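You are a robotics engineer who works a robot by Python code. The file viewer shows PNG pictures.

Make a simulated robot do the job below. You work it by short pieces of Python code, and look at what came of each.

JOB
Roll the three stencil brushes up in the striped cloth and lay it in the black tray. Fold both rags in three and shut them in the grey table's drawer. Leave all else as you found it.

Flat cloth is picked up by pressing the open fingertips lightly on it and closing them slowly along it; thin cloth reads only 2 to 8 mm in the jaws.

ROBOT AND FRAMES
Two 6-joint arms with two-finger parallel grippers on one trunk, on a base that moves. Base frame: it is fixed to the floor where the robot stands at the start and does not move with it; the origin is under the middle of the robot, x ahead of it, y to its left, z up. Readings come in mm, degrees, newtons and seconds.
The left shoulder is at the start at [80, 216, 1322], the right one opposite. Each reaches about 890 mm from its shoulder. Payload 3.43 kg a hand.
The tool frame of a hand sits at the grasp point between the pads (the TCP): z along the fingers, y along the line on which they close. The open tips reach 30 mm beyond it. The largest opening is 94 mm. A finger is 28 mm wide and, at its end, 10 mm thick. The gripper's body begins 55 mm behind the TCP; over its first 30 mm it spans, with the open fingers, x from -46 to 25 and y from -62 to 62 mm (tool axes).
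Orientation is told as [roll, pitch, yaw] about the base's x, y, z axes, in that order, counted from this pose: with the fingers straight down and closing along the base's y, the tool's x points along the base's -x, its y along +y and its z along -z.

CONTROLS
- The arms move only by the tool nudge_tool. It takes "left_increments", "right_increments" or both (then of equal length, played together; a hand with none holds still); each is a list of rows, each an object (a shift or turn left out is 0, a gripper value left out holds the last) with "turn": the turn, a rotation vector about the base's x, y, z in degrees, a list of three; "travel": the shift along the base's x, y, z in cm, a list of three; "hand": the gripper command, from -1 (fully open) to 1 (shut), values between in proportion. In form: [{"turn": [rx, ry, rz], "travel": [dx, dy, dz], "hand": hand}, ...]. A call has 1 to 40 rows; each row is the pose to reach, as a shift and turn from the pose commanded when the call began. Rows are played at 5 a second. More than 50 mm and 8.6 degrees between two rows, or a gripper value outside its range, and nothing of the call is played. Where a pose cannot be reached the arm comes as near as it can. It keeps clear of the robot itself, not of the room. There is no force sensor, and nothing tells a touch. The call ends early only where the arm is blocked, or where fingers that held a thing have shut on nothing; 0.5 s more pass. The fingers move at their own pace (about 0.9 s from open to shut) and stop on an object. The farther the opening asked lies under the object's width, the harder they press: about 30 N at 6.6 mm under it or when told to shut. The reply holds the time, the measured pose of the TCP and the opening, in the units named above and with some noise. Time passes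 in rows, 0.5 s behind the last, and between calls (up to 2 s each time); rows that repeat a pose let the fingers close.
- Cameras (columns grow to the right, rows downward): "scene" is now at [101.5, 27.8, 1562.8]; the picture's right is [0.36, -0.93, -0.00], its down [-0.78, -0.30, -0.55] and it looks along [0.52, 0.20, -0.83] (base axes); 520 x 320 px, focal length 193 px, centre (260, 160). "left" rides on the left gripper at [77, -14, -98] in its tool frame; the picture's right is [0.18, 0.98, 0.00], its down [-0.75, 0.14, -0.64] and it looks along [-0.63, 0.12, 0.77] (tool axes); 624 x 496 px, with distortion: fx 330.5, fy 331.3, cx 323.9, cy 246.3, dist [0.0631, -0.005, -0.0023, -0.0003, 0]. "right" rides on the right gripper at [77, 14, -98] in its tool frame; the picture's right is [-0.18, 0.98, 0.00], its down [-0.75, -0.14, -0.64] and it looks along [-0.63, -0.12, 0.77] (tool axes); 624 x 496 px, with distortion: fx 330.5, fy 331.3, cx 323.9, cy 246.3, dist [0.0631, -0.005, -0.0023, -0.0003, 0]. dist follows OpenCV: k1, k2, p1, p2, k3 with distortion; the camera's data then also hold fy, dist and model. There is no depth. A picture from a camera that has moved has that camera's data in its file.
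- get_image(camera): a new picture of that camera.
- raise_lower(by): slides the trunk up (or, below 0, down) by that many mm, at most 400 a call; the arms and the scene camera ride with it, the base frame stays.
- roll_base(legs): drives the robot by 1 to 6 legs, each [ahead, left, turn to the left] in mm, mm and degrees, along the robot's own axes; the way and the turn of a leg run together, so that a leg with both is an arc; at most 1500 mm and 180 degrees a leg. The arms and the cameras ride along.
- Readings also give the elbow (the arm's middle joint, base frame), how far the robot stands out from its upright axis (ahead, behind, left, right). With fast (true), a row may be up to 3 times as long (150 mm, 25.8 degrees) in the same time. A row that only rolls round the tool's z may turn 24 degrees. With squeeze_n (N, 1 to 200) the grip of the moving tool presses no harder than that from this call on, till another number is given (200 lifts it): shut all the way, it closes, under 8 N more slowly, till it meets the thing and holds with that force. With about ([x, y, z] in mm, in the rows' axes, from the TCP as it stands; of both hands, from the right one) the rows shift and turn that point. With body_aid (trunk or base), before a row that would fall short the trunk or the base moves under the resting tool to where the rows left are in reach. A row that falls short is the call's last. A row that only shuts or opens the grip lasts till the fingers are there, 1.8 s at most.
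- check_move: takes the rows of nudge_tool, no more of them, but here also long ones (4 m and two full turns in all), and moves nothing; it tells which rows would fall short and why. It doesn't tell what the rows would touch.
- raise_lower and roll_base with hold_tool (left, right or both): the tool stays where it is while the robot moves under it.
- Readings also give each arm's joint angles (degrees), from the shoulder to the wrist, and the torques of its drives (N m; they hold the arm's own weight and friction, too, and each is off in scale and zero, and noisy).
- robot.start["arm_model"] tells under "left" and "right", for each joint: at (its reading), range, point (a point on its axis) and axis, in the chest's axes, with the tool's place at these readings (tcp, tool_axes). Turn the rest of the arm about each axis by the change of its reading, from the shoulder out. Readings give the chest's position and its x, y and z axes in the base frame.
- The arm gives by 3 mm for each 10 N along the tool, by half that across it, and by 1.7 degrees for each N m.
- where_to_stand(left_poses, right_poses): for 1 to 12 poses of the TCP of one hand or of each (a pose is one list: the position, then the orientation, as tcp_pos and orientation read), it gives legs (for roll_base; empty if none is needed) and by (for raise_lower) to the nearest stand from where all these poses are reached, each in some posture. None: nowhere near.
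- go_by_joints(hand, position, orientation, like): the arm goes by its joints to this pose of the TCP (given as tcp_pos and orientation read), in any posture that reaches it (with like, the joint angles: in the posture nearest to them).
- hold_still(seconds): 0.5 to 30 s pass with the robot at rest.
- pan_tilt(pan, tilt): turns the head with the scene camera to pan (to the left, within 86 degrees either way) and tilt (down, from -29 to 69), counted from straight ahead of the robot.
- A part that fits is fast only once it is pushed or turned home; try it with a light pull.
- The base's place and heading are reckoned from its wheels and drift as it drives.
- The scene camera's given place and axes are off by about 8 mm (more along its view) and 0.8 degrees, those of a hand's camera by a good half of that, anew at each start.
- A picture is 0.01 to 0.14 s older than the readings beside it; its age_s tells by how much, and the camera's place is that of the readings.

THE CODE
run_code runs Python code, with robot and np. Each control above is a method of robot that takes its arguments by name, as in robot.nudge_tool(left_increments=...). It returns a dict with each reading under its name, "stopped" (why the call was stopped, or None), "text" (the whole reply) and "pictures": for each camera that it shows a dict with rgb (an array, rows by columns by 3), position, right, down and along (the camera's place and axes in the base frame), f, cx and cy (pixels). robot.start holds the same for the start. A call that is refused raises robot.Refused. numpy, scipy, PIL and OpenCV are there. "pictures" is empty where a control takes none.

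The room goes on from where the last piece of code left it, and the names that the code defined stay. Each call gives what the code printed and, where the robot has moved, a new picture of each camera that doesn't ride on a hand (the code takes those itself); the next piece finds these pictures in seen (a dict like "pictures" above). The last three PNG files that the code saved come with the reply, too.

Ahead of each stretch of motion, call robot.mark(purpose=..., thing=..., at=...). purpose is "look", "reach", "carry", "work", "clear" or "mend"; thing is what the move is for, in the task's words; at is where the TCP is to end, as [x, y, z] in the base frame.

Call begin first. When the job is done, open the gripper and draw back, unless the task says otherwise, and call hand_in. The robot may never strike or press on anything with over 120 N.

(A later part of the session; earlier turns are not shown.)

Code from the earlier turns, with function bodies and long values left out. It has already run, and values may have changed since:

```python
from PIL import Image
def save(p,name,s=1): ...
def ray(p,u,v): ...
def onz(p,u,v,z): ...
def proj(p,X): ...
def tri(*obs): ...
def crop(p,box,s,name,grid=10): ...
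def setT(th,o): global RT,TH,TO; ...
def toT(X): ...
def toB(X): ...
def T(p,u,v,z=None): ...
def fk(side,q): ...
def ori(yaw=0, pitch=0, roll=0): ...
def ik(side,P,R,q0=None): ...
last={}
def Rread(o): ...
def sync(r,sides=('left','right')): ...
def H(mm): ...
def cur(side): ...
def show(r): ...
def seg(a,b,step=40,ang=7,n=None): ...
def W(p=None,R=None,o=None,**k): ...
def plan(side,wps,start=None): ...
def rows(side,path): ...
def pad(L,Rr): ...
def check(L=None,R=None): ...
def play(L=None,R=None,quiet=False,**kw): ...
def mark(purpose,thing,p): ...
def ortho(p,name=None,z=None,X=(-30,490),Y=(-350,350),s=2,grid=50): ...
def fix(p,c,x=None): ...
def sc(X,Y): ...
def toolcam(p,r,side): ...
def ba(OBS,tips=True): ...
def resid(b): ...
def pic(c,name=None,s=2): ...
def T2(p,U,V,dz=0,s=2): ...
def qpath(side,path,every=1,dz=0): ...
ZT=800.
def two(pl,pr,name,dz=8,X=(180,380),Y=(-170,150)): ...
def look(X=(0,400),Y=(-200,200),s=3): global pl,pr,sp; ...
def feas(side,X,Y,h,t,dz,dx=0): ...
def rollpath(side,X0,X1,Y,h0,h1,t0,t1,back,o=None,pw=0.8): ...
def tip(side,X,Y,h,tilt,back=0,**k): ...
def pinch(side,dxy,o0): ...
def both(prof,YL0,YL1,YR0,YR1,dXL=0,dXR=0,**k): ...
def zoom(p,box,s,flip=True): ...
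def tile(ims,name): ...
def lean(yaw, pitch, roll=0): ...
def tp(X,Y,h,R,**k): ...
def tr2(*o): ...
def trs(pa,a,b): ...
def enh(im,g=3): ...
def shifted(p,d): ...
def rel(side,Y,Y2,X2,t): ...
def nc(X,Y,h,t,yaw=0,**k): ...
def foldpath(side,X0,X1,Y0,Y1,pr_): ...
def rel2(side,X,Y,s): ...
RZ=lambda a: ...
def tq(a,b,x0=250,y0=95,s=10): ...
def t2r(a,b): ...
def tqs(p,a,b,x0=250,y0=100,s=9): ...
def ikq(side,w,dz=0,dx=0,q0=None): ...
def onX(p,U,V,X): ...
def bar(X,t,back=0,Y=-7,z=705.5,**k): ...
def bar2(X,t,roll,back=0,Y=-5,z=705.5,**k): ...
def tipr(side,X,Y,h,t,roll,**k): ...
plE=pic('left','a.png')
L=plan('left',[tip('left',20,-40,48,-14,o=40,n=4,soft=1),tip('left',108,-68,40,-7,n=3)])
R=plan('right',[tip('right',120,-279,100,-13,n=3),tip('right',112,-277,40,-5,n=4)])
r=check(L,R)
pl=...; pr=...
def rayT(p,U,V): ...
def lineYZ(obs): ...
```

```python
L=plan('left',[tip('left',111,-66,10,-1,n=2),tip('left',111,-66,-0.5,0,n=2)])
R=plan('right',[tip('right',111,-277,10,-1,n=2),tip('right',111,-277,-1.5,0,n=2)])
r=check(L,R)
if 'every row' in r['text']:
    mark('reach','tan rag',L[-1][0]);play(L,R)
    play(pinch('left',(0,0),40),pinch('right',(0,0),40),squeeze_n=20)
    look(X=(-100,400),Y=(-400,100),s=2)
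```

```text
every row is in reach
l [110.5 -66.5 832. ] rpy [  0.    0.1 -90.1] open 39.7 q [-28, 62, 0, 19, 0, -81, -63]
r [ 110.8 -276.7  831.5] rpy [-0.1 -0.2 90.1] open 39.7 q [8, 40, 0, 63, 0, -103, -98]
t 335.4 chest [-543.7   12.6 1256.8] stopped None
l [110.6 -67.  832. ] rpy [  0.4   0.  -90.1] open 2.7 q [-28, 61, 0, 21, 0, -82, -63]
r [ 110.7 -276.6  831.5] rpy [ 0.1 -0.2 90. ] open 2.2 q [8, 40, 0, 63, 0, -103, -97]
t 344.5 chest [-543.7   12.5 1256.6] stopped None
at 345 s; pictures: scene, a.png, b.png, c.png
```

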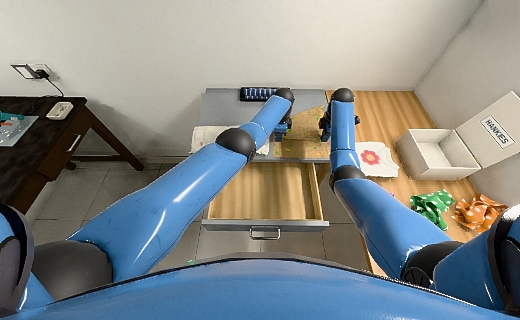

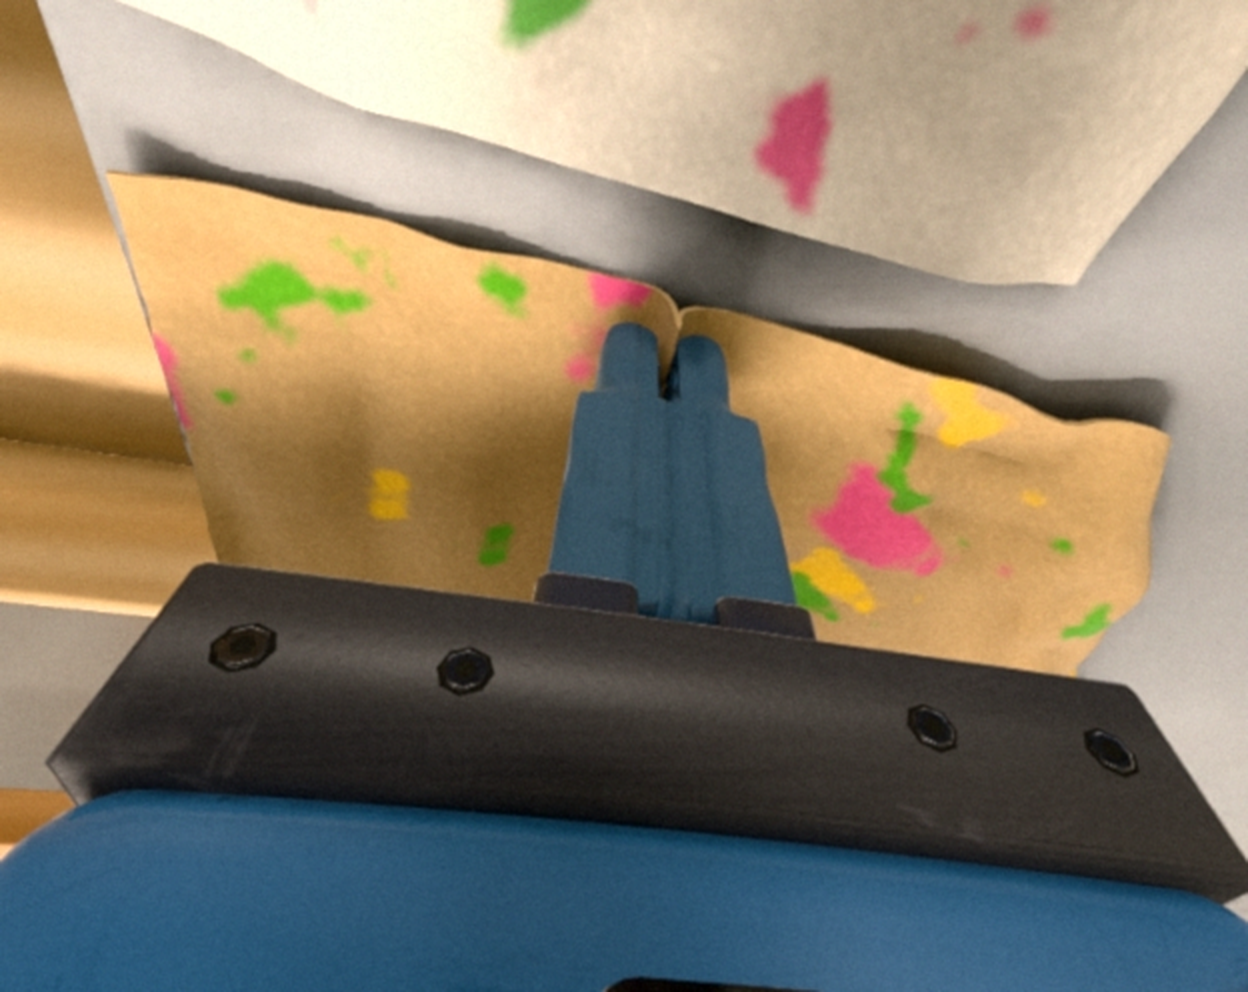

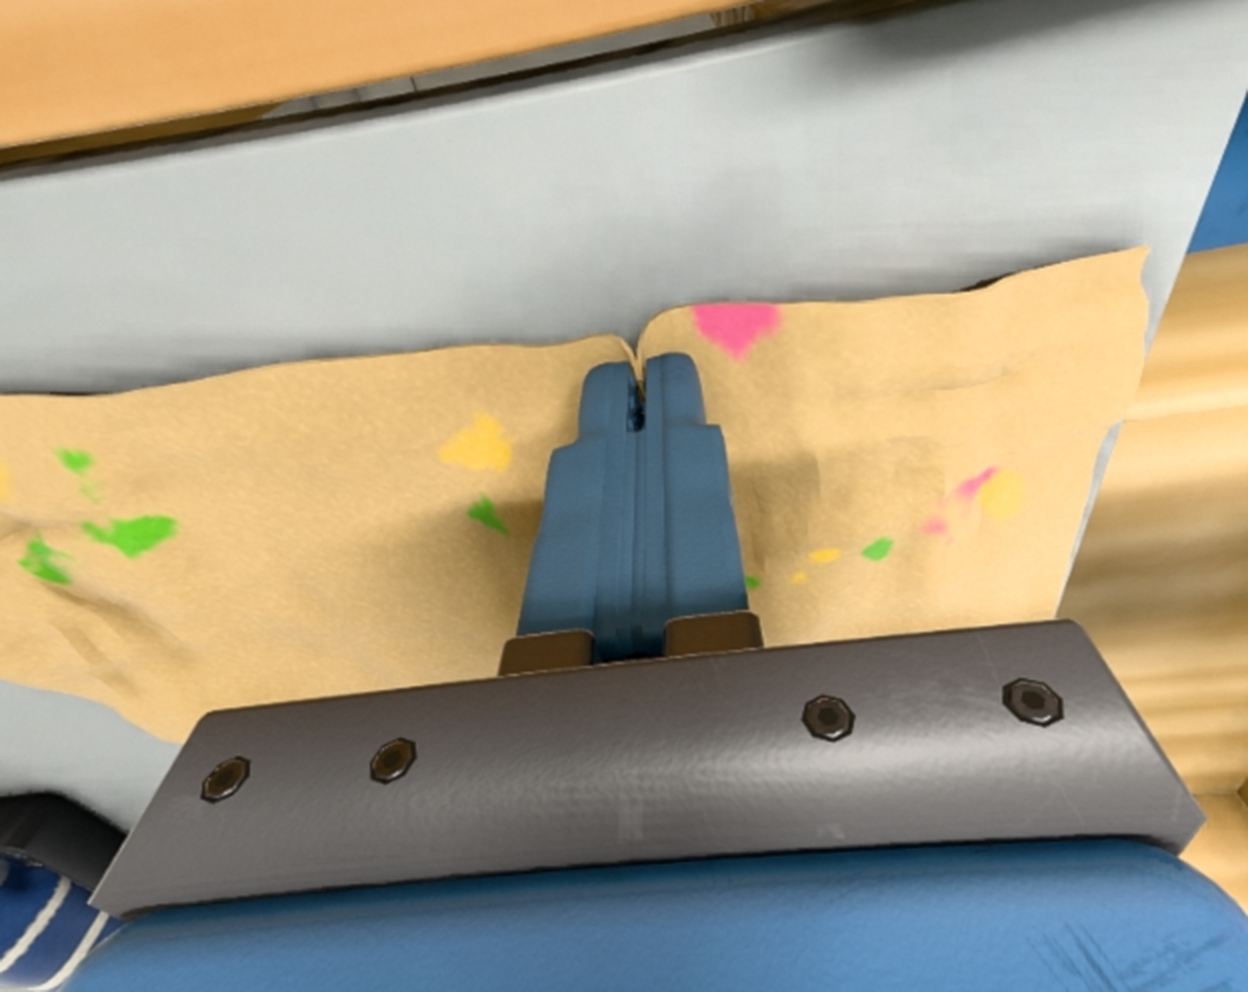

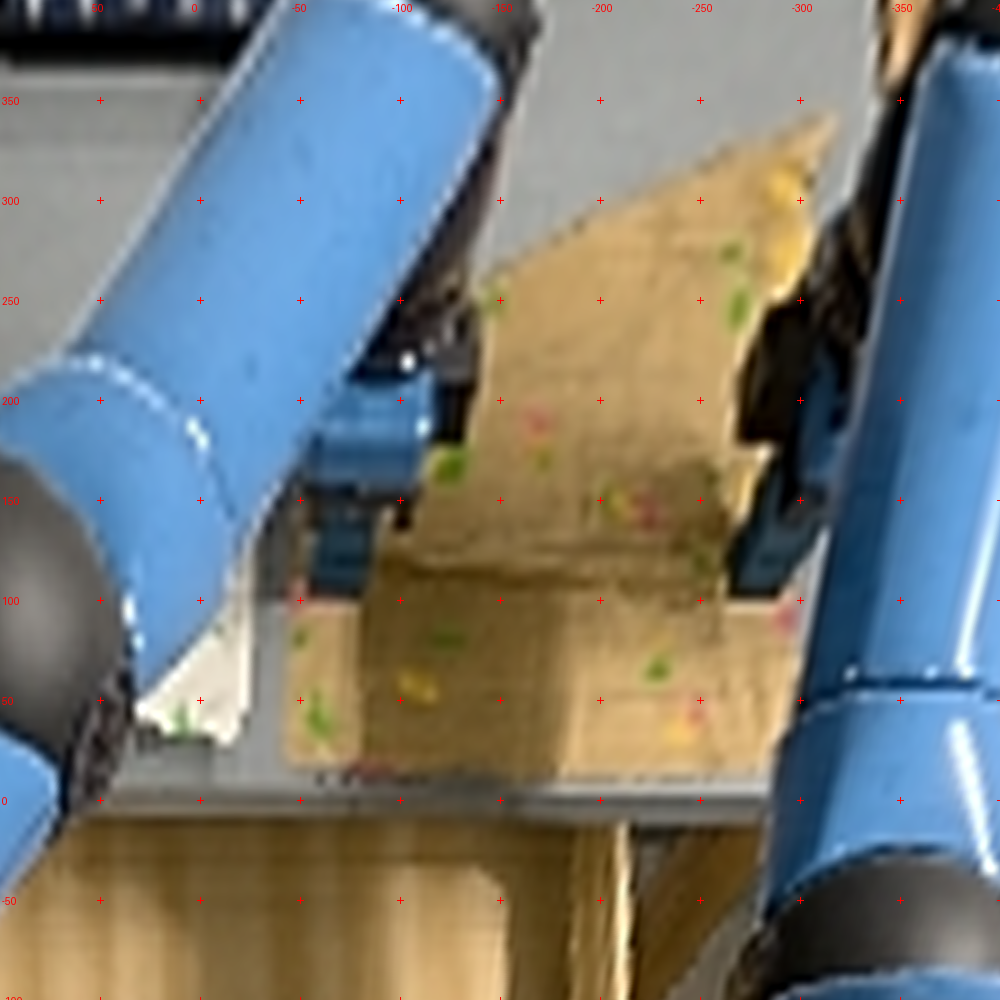

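```python
mark('carry','tan rag',tip('left',-150,98,150,-20)['p'])
r=robot.raise_lower(by=200);show(r);sync(r);ch=toT(last['chest position'])
prof=[(60,-60,235,-10),(-20,-20,235,-18),(-100,55,205,-22),(-150,98,150,-22)]
L=plan('left',[tip('left',X,Y,h,t,n=3,soft=1) for X,Y,h,t in prof])
R=plan('right',[tip('right',X,Y-211,h,t,n=3,soft=1) for X,Y,h,t in prof])
r=check(L,R)
look(X=(-100,400),Y=(-400,100),s=2)
```

```text
l [ 110.4  -66.4 1027.6] rpy [  0.1   0.  -90.1] open 2.7 q [-28, 61, 0, 20, 0, -82, -63]
r [ 110.4 -277.3 1028.5] rpy [ 0.2 -0.3 90. ] open 2.2 q [8, 40, 0, 63, 0, -103, -97]
t 347.5 chest [-542.2   12.  1456.9] stopped None
every row is in reach
at 350 s; pictures: scene, a.png, b.png, c.png
```

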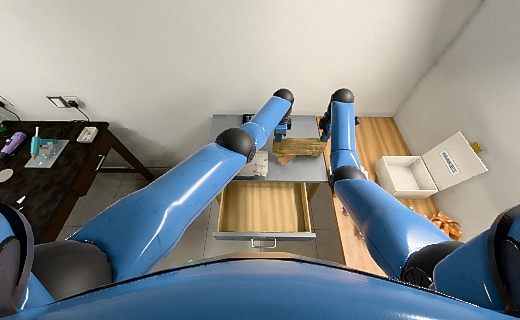

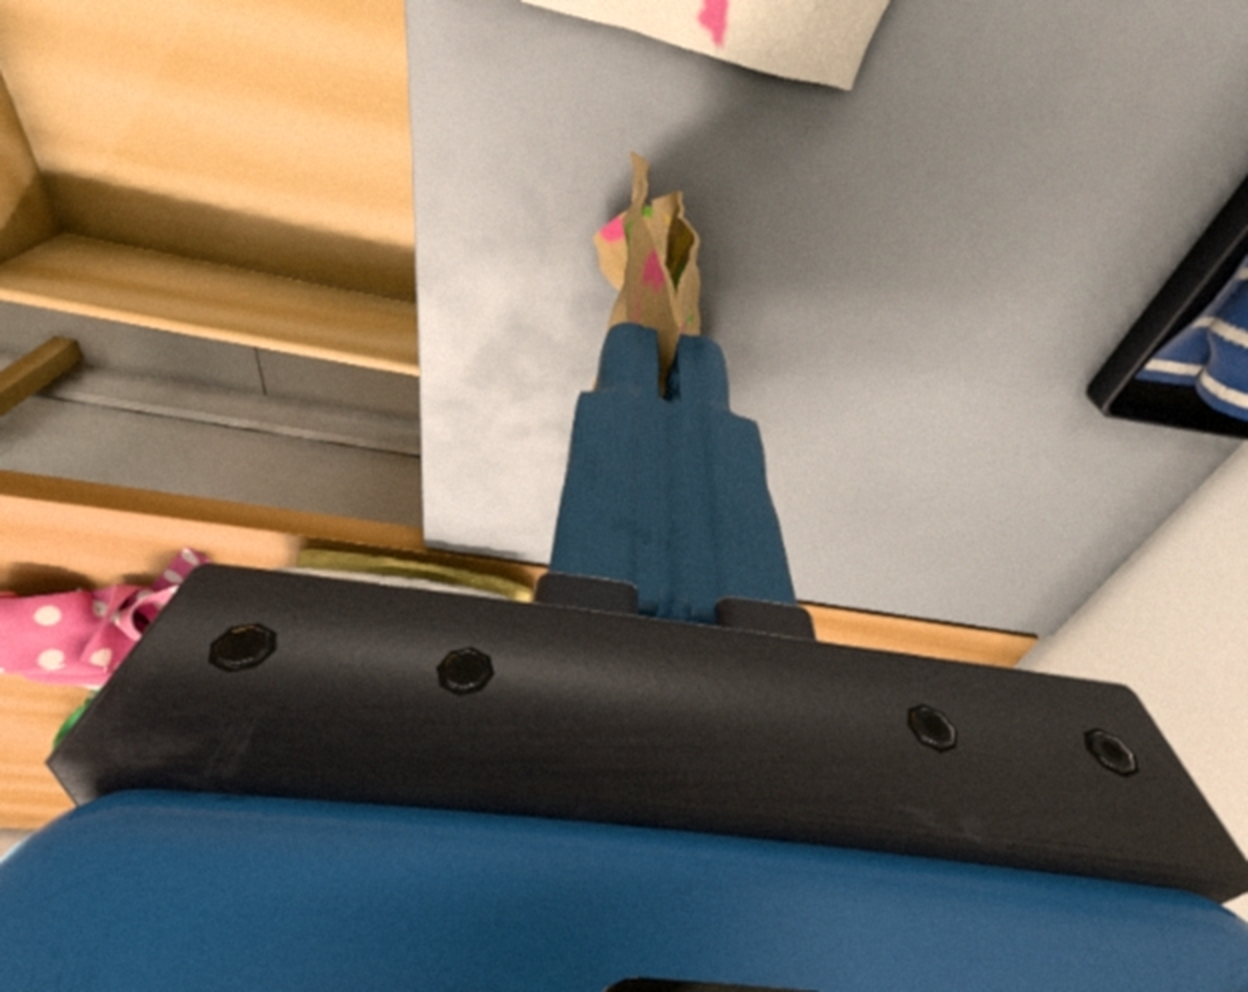

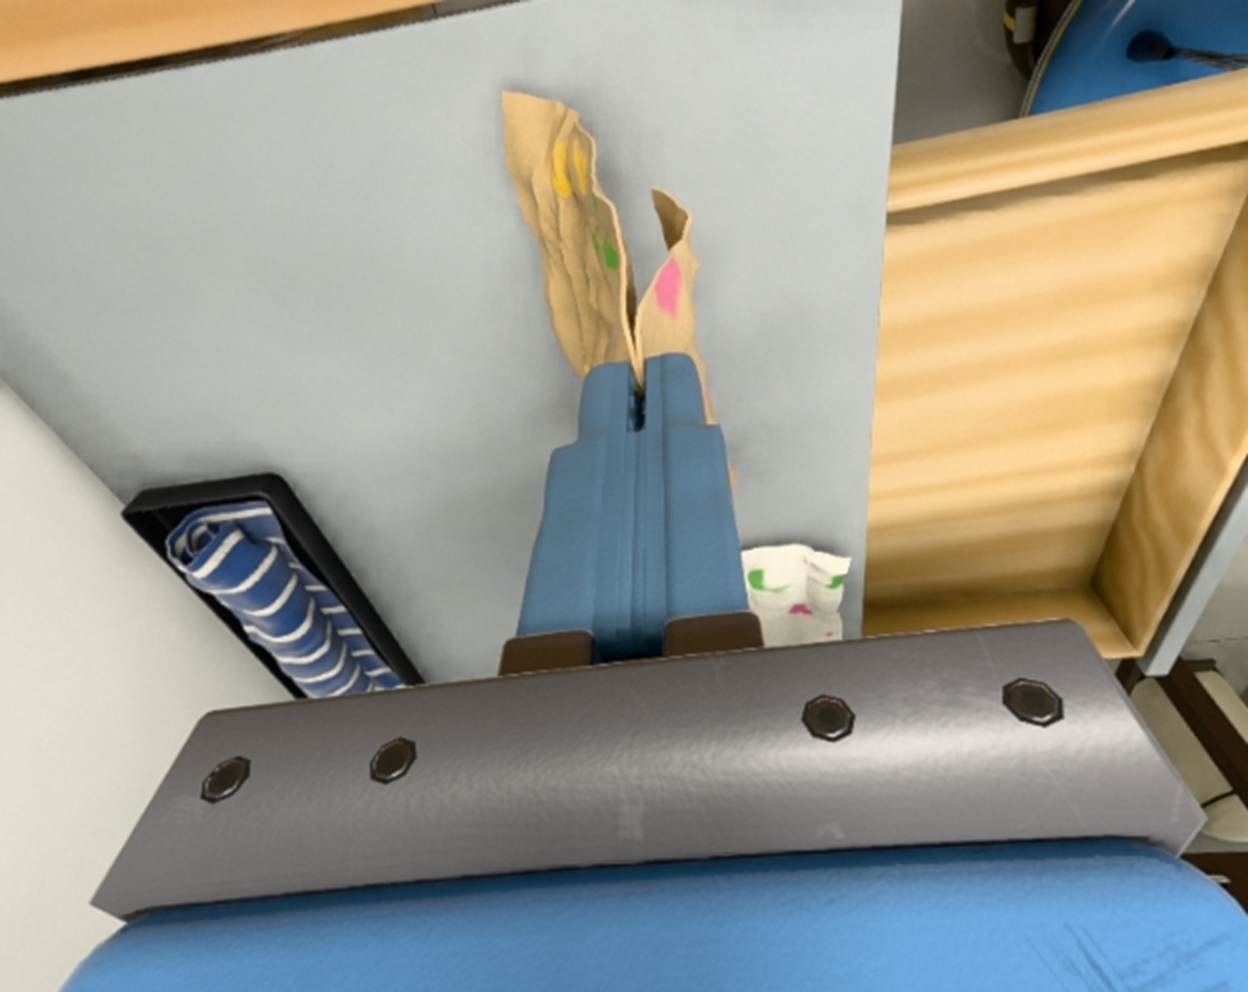

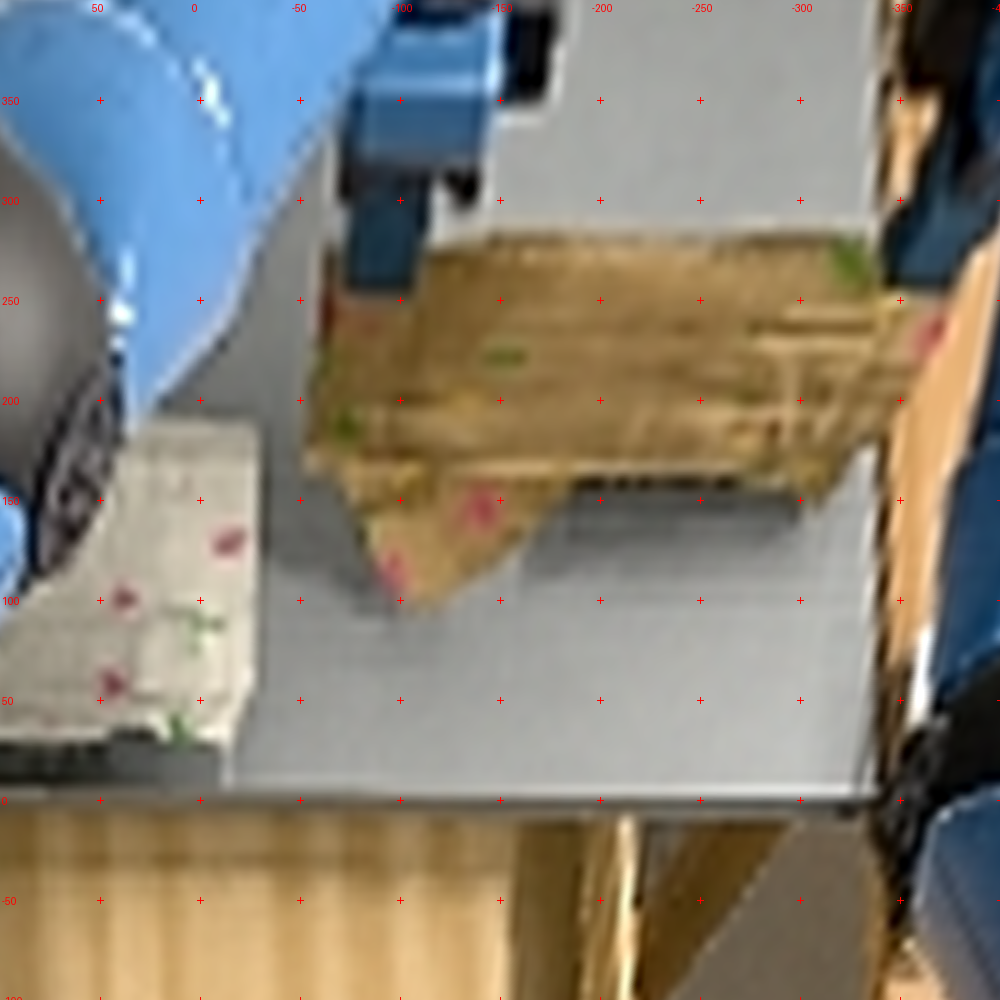

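```python
prof=[(100,-66,245,-10,3),(-10,-20,250,-18,4),(-100,55,215,-22,4),(-150,98,150,-22,4)]
L=plan('left',[tip('left',X,Y,h,t,n=n,soft=1) for X,Y,h,t,n in prof])
R=plan('right',[tip('right',X,Y-211,h,t,n=n,soft=1) for X,Y,h,t,n in prof])
r=check(L,R)
if 'every row' in r['text']:
    mark('carry','tan rag',L[-1][0]);play(L,R)
    pl=pic('left','a.png');pr=pic('right','b.png');sp=pic('scene')
    Image.fromarray(sp['rgb'][130:260,180:350]).resize((1190,910),Image.BICUBIC).save('c.png')
```

```text
every row is in reach
l [-161.8   97.8  979. ] rpy [ 21.9   0.2 -89.9] open 2.7 q [-30, -14, 0, 124, -11, -91, -62]
r [-161.  -111.4  980.1] rpy [-22.1   0.   90.1] open 1.9 q [-22, -17, 0, 126, -8, -89, -69]
t 353.7 chest [-543.1   12.3 1457. ] stopped None
at 356 s; pictures: scene, a.png, b.png, c.png
```

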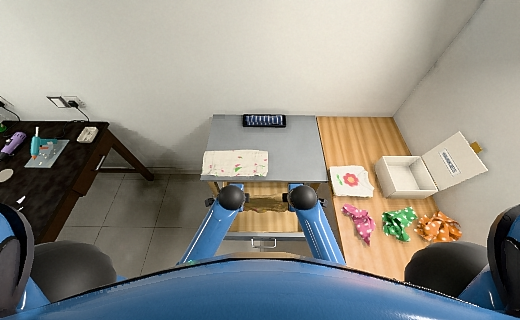

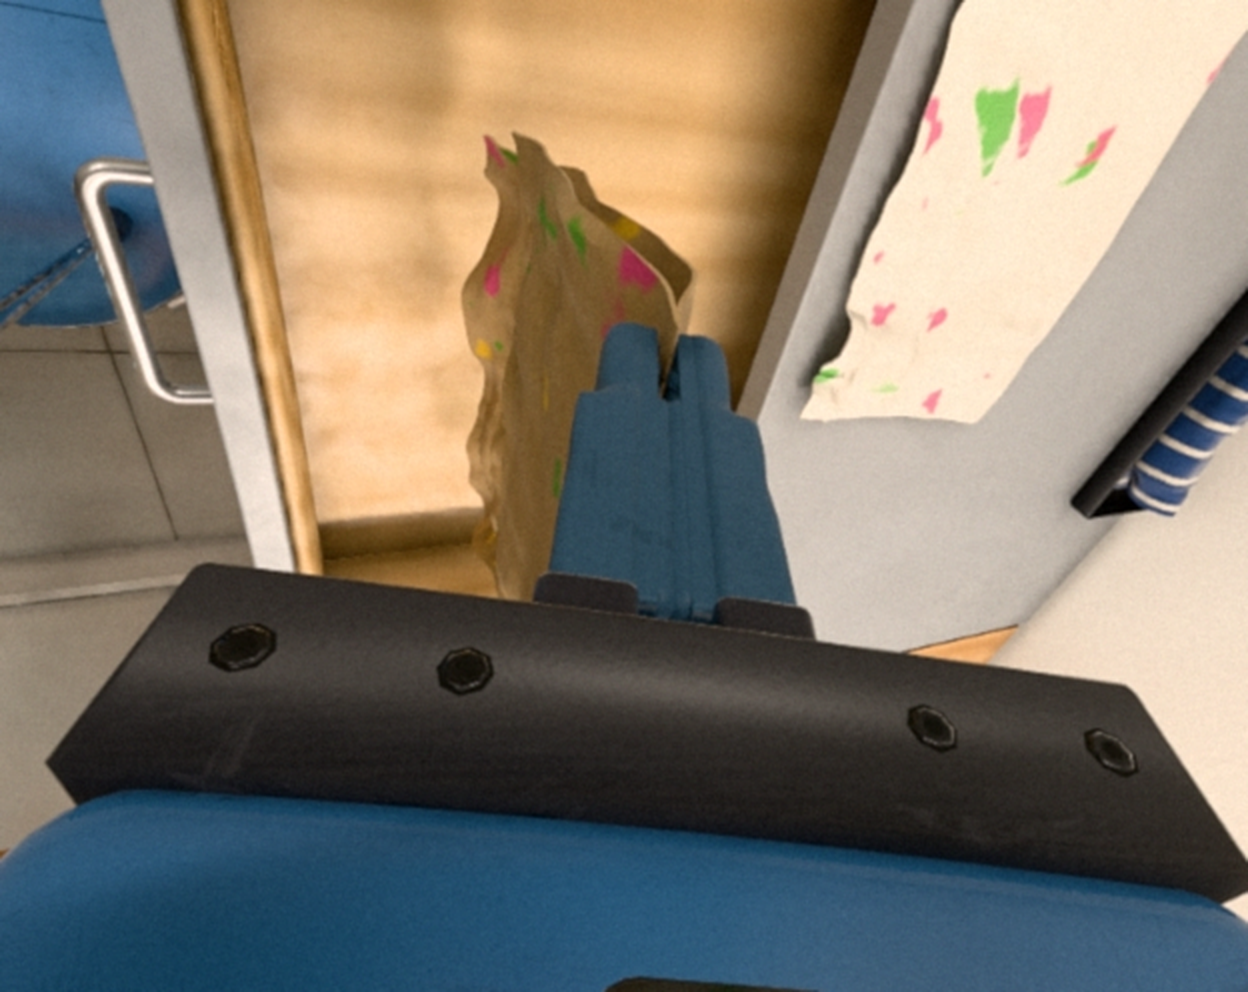

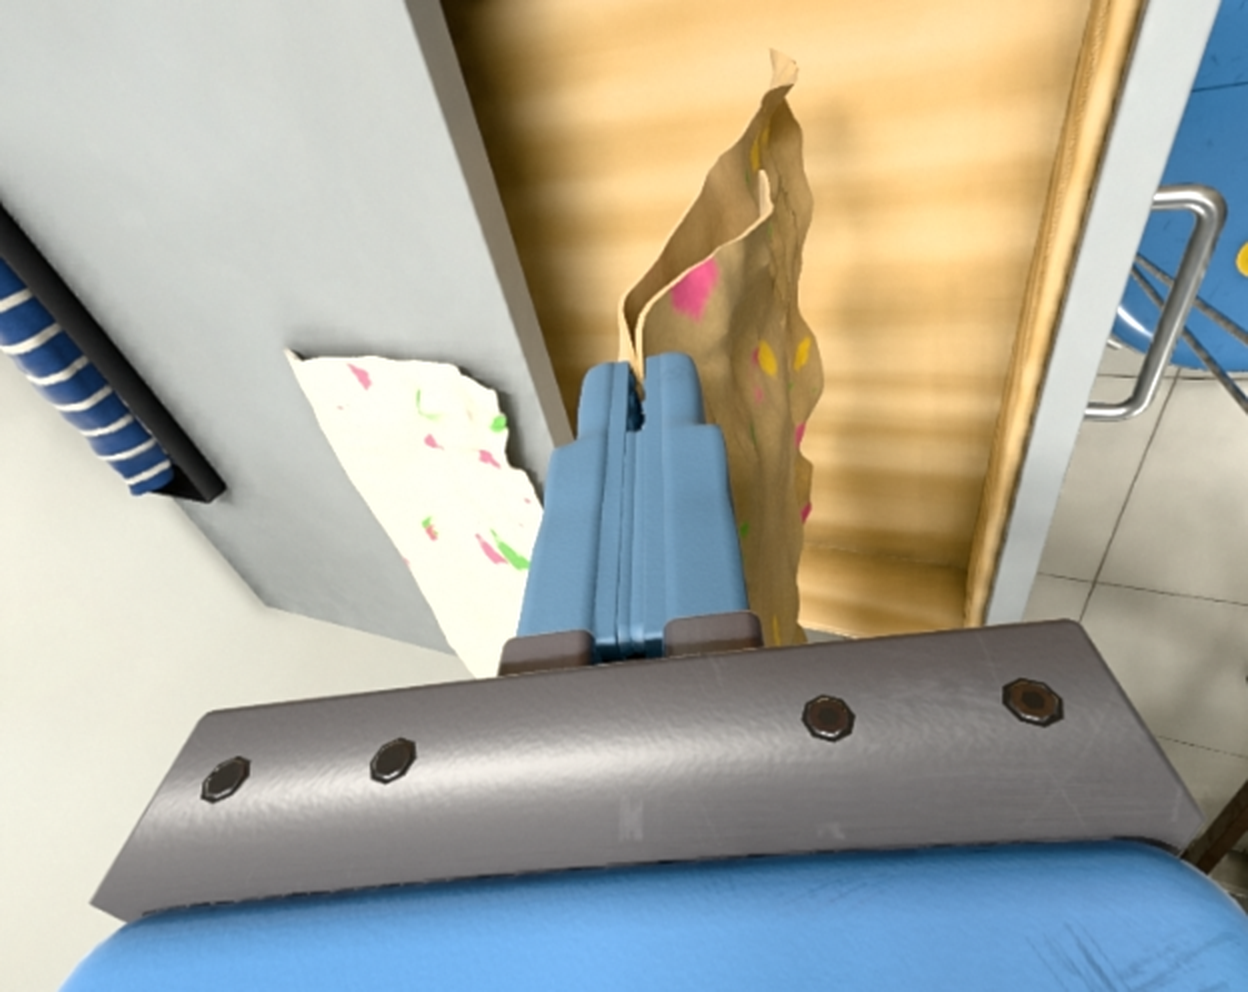

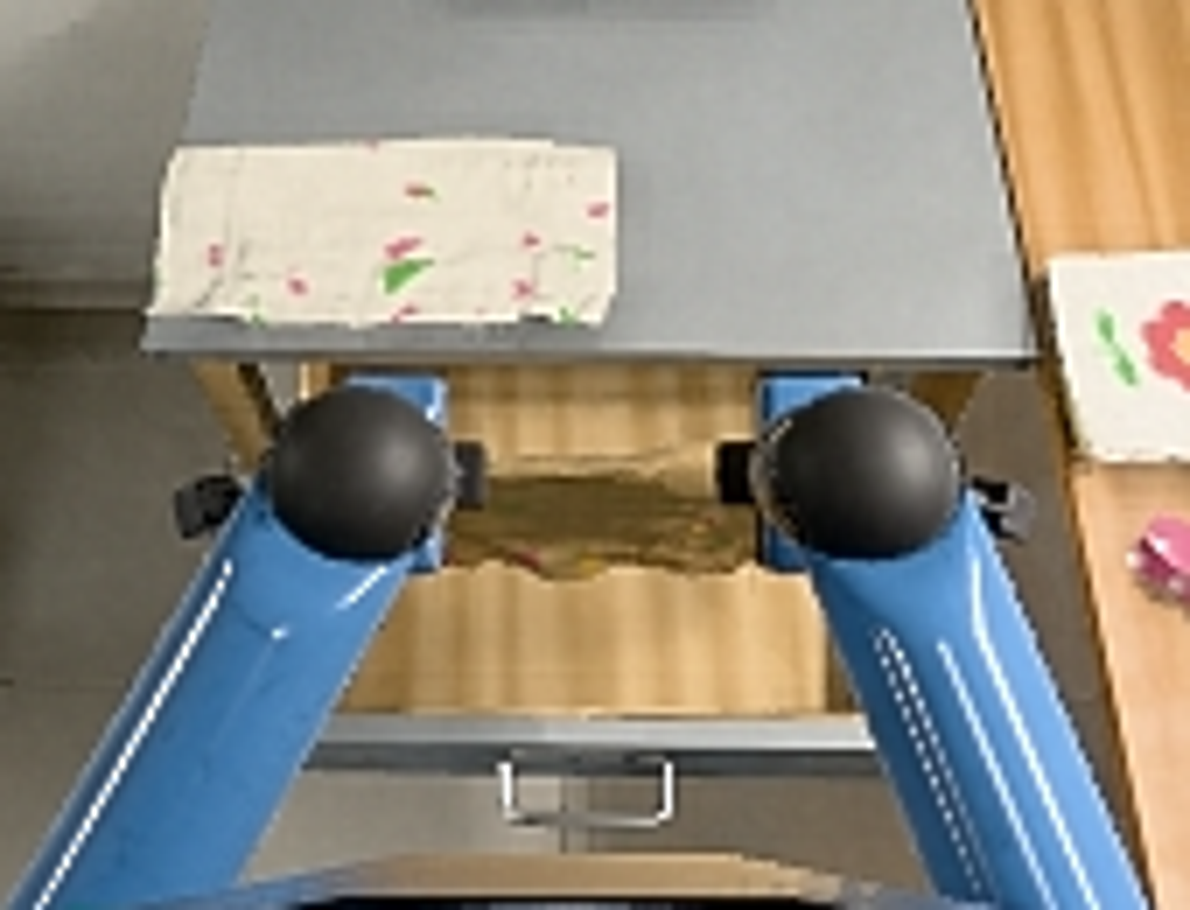

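```python
for a,b in (((484,349),(803,352)),((492,280),(800,435)),((493,152),(806,512)),((464,305),(822,385))):
    print(tr2((pl,*a),(pr,*b)))
for z in (715,725,735): print(z,T2(pl,485,135,z-800),T2(pr,770,47,z-800))
for z in (845,855,865): print(z,T2(pl,514,132,z-800),T2(pr,762,170,z-800))
print('front-left floor corner',T2(pr,968,568,-118),'left junction',T2(pr,810,548,-118),'right',T2(pl,400,550,-118))
```

```text
(array([-140.5,   -9.2,  745.7]), [3.3, 3.3])
(array([-140.8,   35. ,  760.1]), [3.3, 3.3])
(array([-143.3,   90.5,  763.7]), [3.1, 3.1])
(array([-149.9,   13.3,  741.9]), [3.7, 3.7])
715 [-139.7   84.4  715. ] [-118.4 -140.5  715. ]
725 [-141.8   86.9  725. ] [-121. -142.  725.]
735 [-143.8   89.4  735. ] [-123.7 -143.6  735. ]
845 [-158.1  118.5  845. ] [-148.9 -129.9  845. ]
855 [-160.5  120.9  855. ] [-151.7 -132.8  855. ]
865 [-163.   123.4  865. ] [-154.6 -135.8  865. ]
front-left floor corner [-237.9  205.2  682. ] left junction [-123.  209.  682.] right [-187.2 -215.4  682. ]
at 356 s; pictures: none, as the robot has not moved
```

```python
ZF=682
def dr(prof,YL,YR,dXL=0,dXR=0,dHL=0,dHR=0):
    return (plan('left',[tip('left',X+dXL,YL,ZF-ZT+H_+dHL,t,n=n) for X,H_,t,n in prof]),
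            plan('right',[tip('right',X+dXR,YR,ZF-ZT+H_+dHR,t,n=n) for X,H_,t,n in prof]))
prof=[(-178,245,-22,2),(-180,228,-22,1),(-162,207,-22,2),(-132,195,-22,2),(-98,189,-22,2),(-74,168,-22,2),(-51,143,-22,2),(-32,120,-22,2),(-20,105,-22,2)]
L,R=dr(prof,98,-112.5,dHR=-1)
r=check(L,R)
if 'every row' in r['text']:
    mark('work','tan rag',L[-1][0]);play(L,R)
    pl=pic('left','a.png');pr=pic('right','b.png');sp=pic('scene')
    ortho(sp,'c.png',z=ZF+2,X=(-260,60),Y=(-230,230),s=2.5)
```

```text
every row is in reach
l [-31.8  97.9 816. ] rpy [ 21.9   0.2 -89.9] open 2.7 q [-21, 6, 0, 74, -9, -59, -66]
r [ -30.8 -111.7  815.9] rpy [-22.1   0.   90.1] open 1.9 q [-14, 4, 0, 76, -6, -59, -73]
t 359.8 chest [-542.7   12.2 1457. ] stopped None
at 360 s; pictures: scene, a.png, b.png, c.png
```

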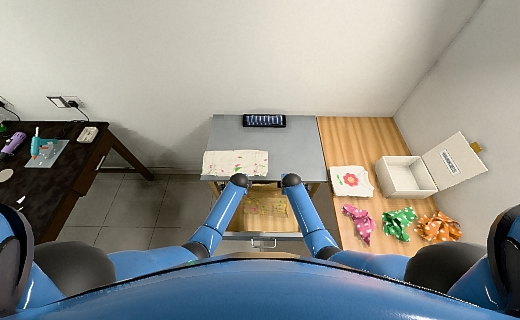

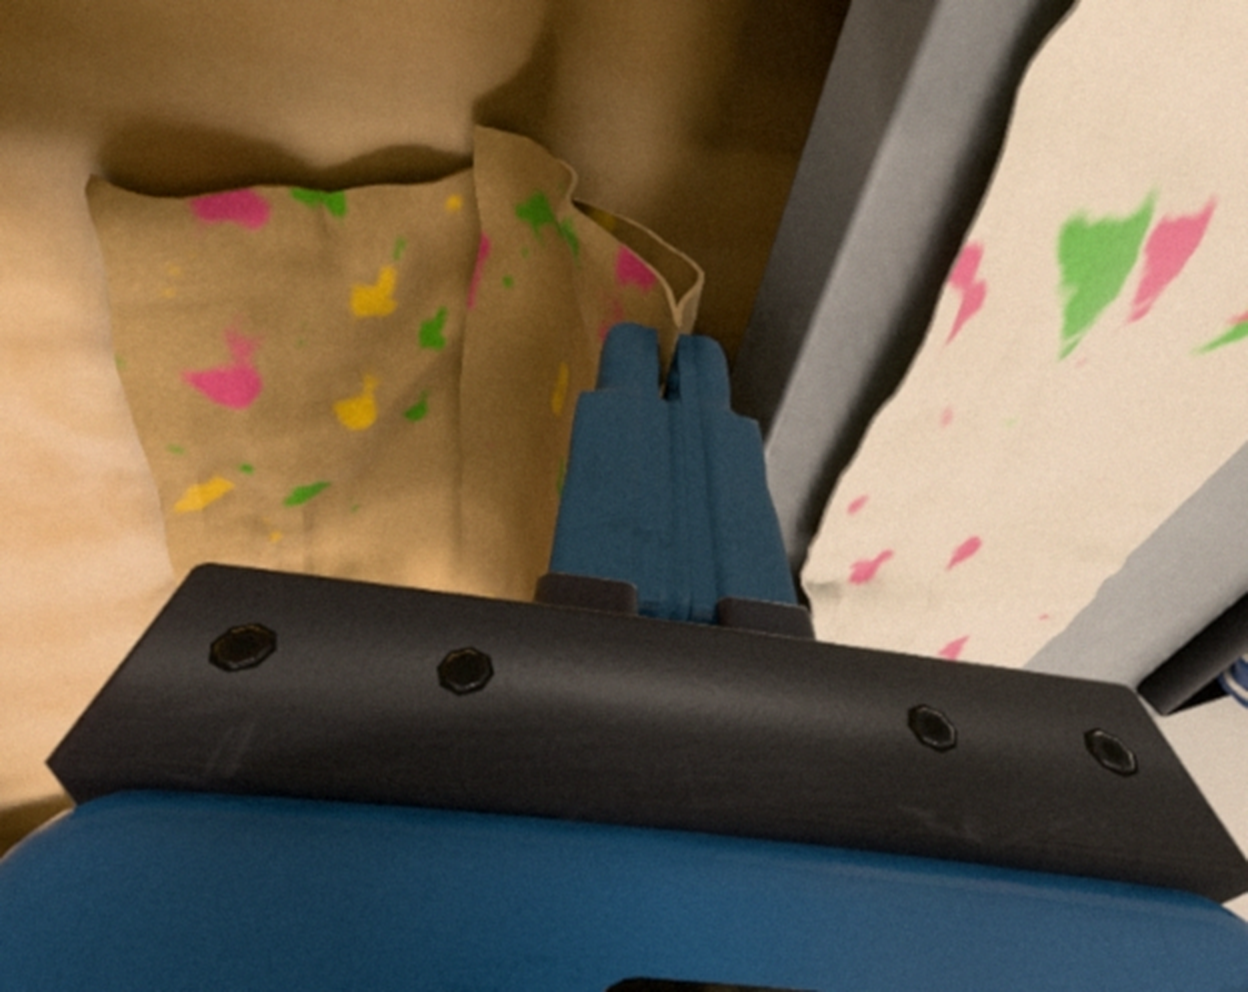

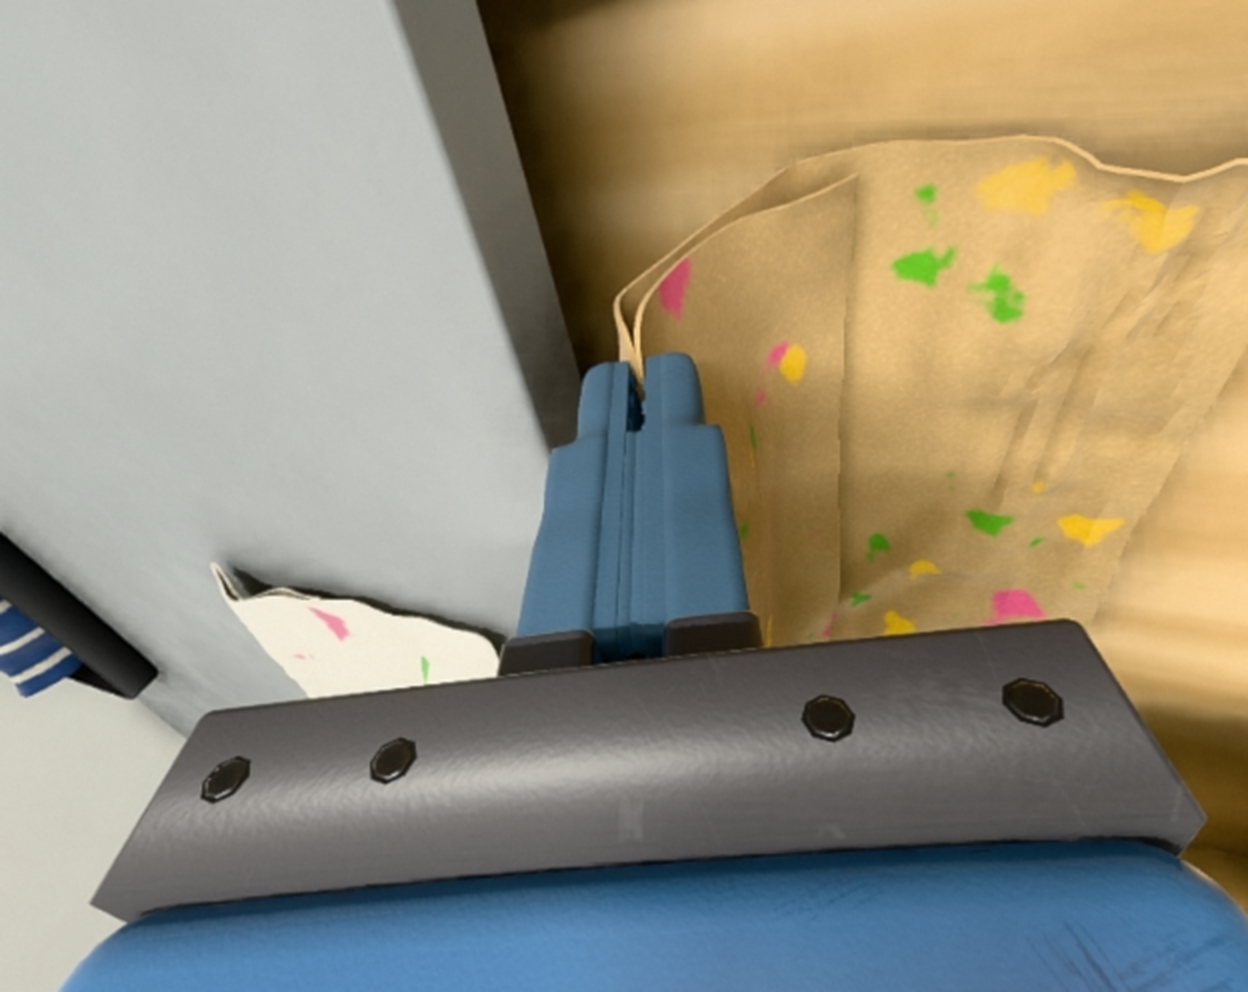

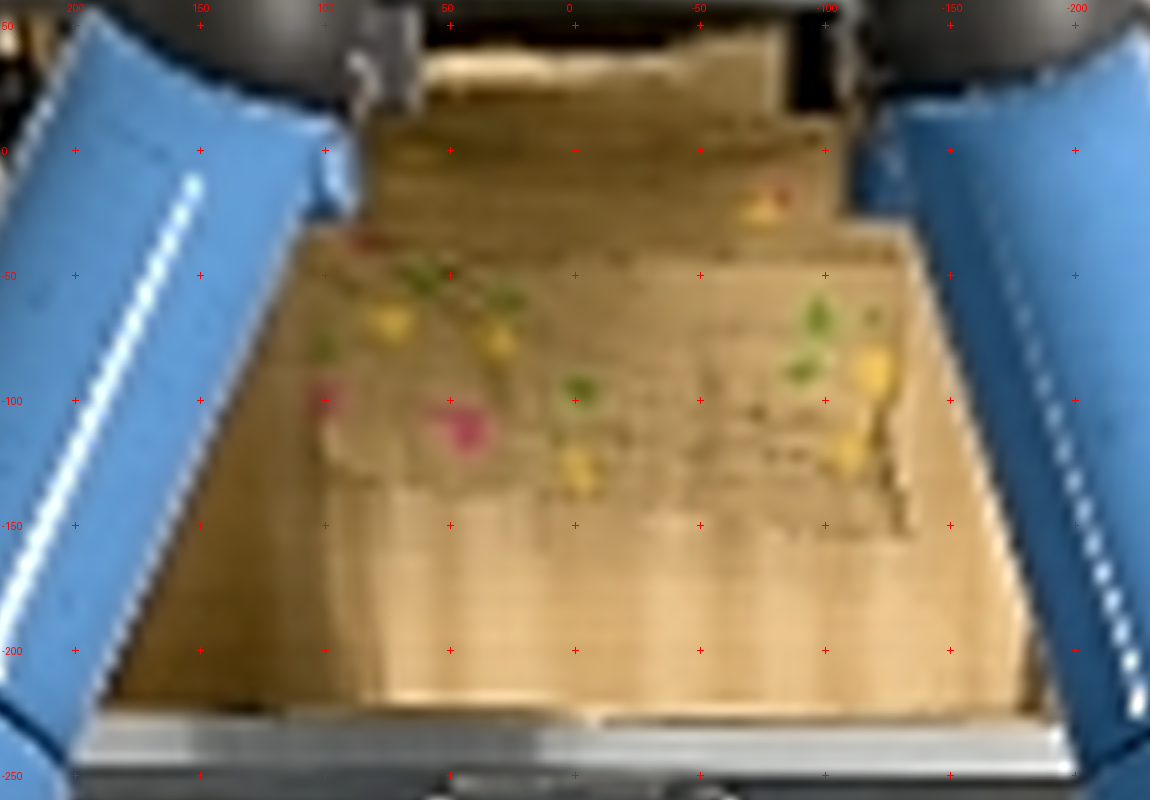

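```python
for a,b in (((205,492),(1090,528)),((306,492),(990,521)),((222,388),(1015,603)),((356,412),(898,622)),((416,408),(860,598)),((275,537),(1038,487))):
    print(tr2((pl,*a),(pr,*b)))
ortho(pl,'a.png',z=ZF+3,X=(-200,40),Y=(-160,160),s=3);ortho(pr,'b.png',z=ZF+3,X=(-200,40),Y=(-160,160),s=3)
for z in (690,700,710): print(z,T2(pl,474,125,z-800),T2(pl,460,450,z-800),T2(pr,857,176,z-800),T2(pr,840,500,z-800))
```

```text
(array([-129.7,   -3.5,  688.8]), [1.0, 1.0])
(array([-99.3,  -4.2, 692.1]), [0.4, 0.4])
(array([-115.1,   39.7,  691.6]), [0.9, 0.9])
(array([-76.4,  41.8, 710.4]), [3.8, 3.8])
(array([-59.2,  38.1, 704.1]), [2.7, 2.7])
(array([-111.4,  -23.6,  693.3]), [0.3, 0.3])
690 [-41.9 121.1 690. ] [-45.2   8.7 690. ] [ -48.8 -128.5  690. ] [-45.6  -4.  690. ]
700 [-43.8 123.4 700. ] [-47.   16.5 700. ] [ -50.4 -131.7  700. ] [-47.3 -13.1 700. ]
710 [-45.7 125.8 710. ] [-48.7  24.2 710. ] [ -51.9 -134.8  710. ] [-49.  -22.2 710. ]
at 360 s; pictures: a.png, b.png
```

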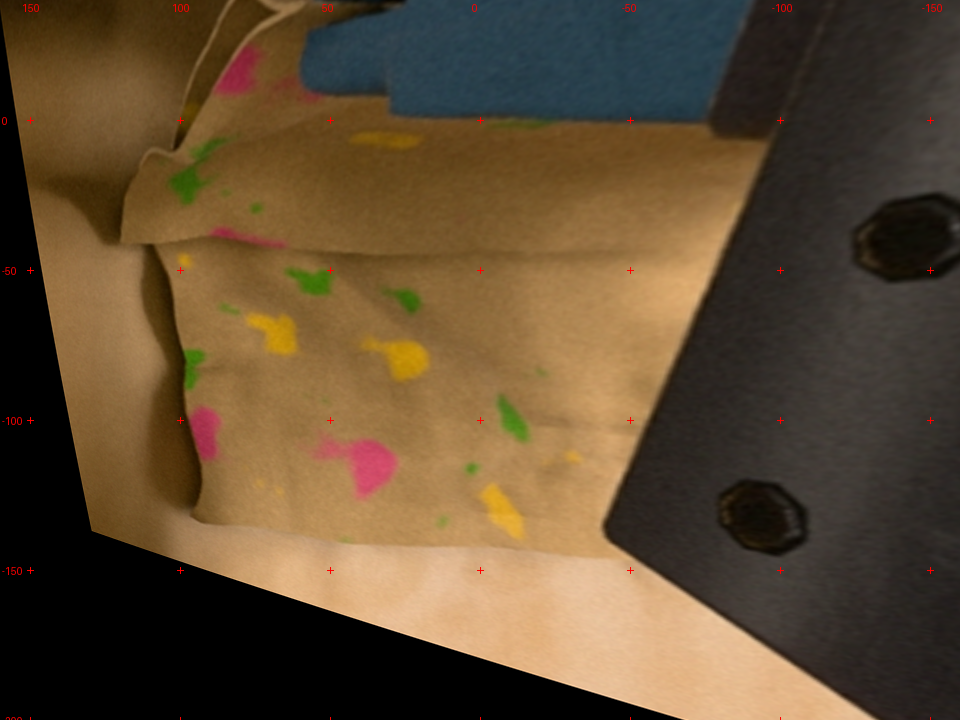

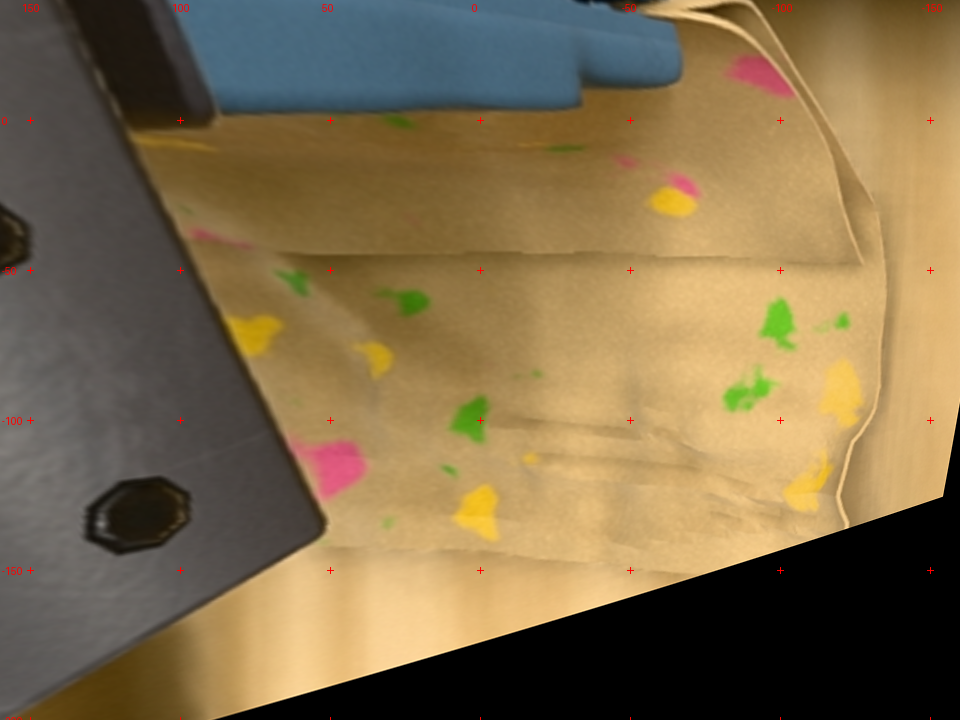

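```python
ZF=685
prof=[(-28,101,-22,1,0),(-42,92,-21,2,.15),(-62,80,-20,2,.35),(-84,62,-19,2,.6),(-104,42,-17,2,.8),(-116,26,-16,2,1)]
L=plan('left',[tip('left',X+4*f,98,ZF-ZT+H_,t,n=n) for X,H_,t,n,f in prof])
R=plan('right',[tip('right',X-8*f,-112.5,ZF-ZT+H_-1,t,n=n) for X,H_,t,n,f in prof])
r=check(L,R)
if 'every row' in r['text']:
    mark('work','tan rag',L[-1][0]);play(L,R)
    pl=pic('left','a.png');pr=pic('right','b.png');sp=pic('scene')
    ortho(sp,'c.png',z=ZF+10,X=(-260,60),Y=(-230,230),s=2.5)
```

```text
every row is in reach
l [-120.4   97.5  741.1] rpy [ 16.   -0.1 -89.8] open 2.7 q [-25, 0, 0, 68, -8, -53, -61]
r [-133.1 -111.4  740.1] rpy [-16.    0.1  90.1] open 1.9 q [-18, -5, 0, 72, -6, -52, -68]
t 362.4 chest [-542.8   12.2 1457. ] stopped None
at 362 s; pictures: scene, a.png, b.png, c.png
```

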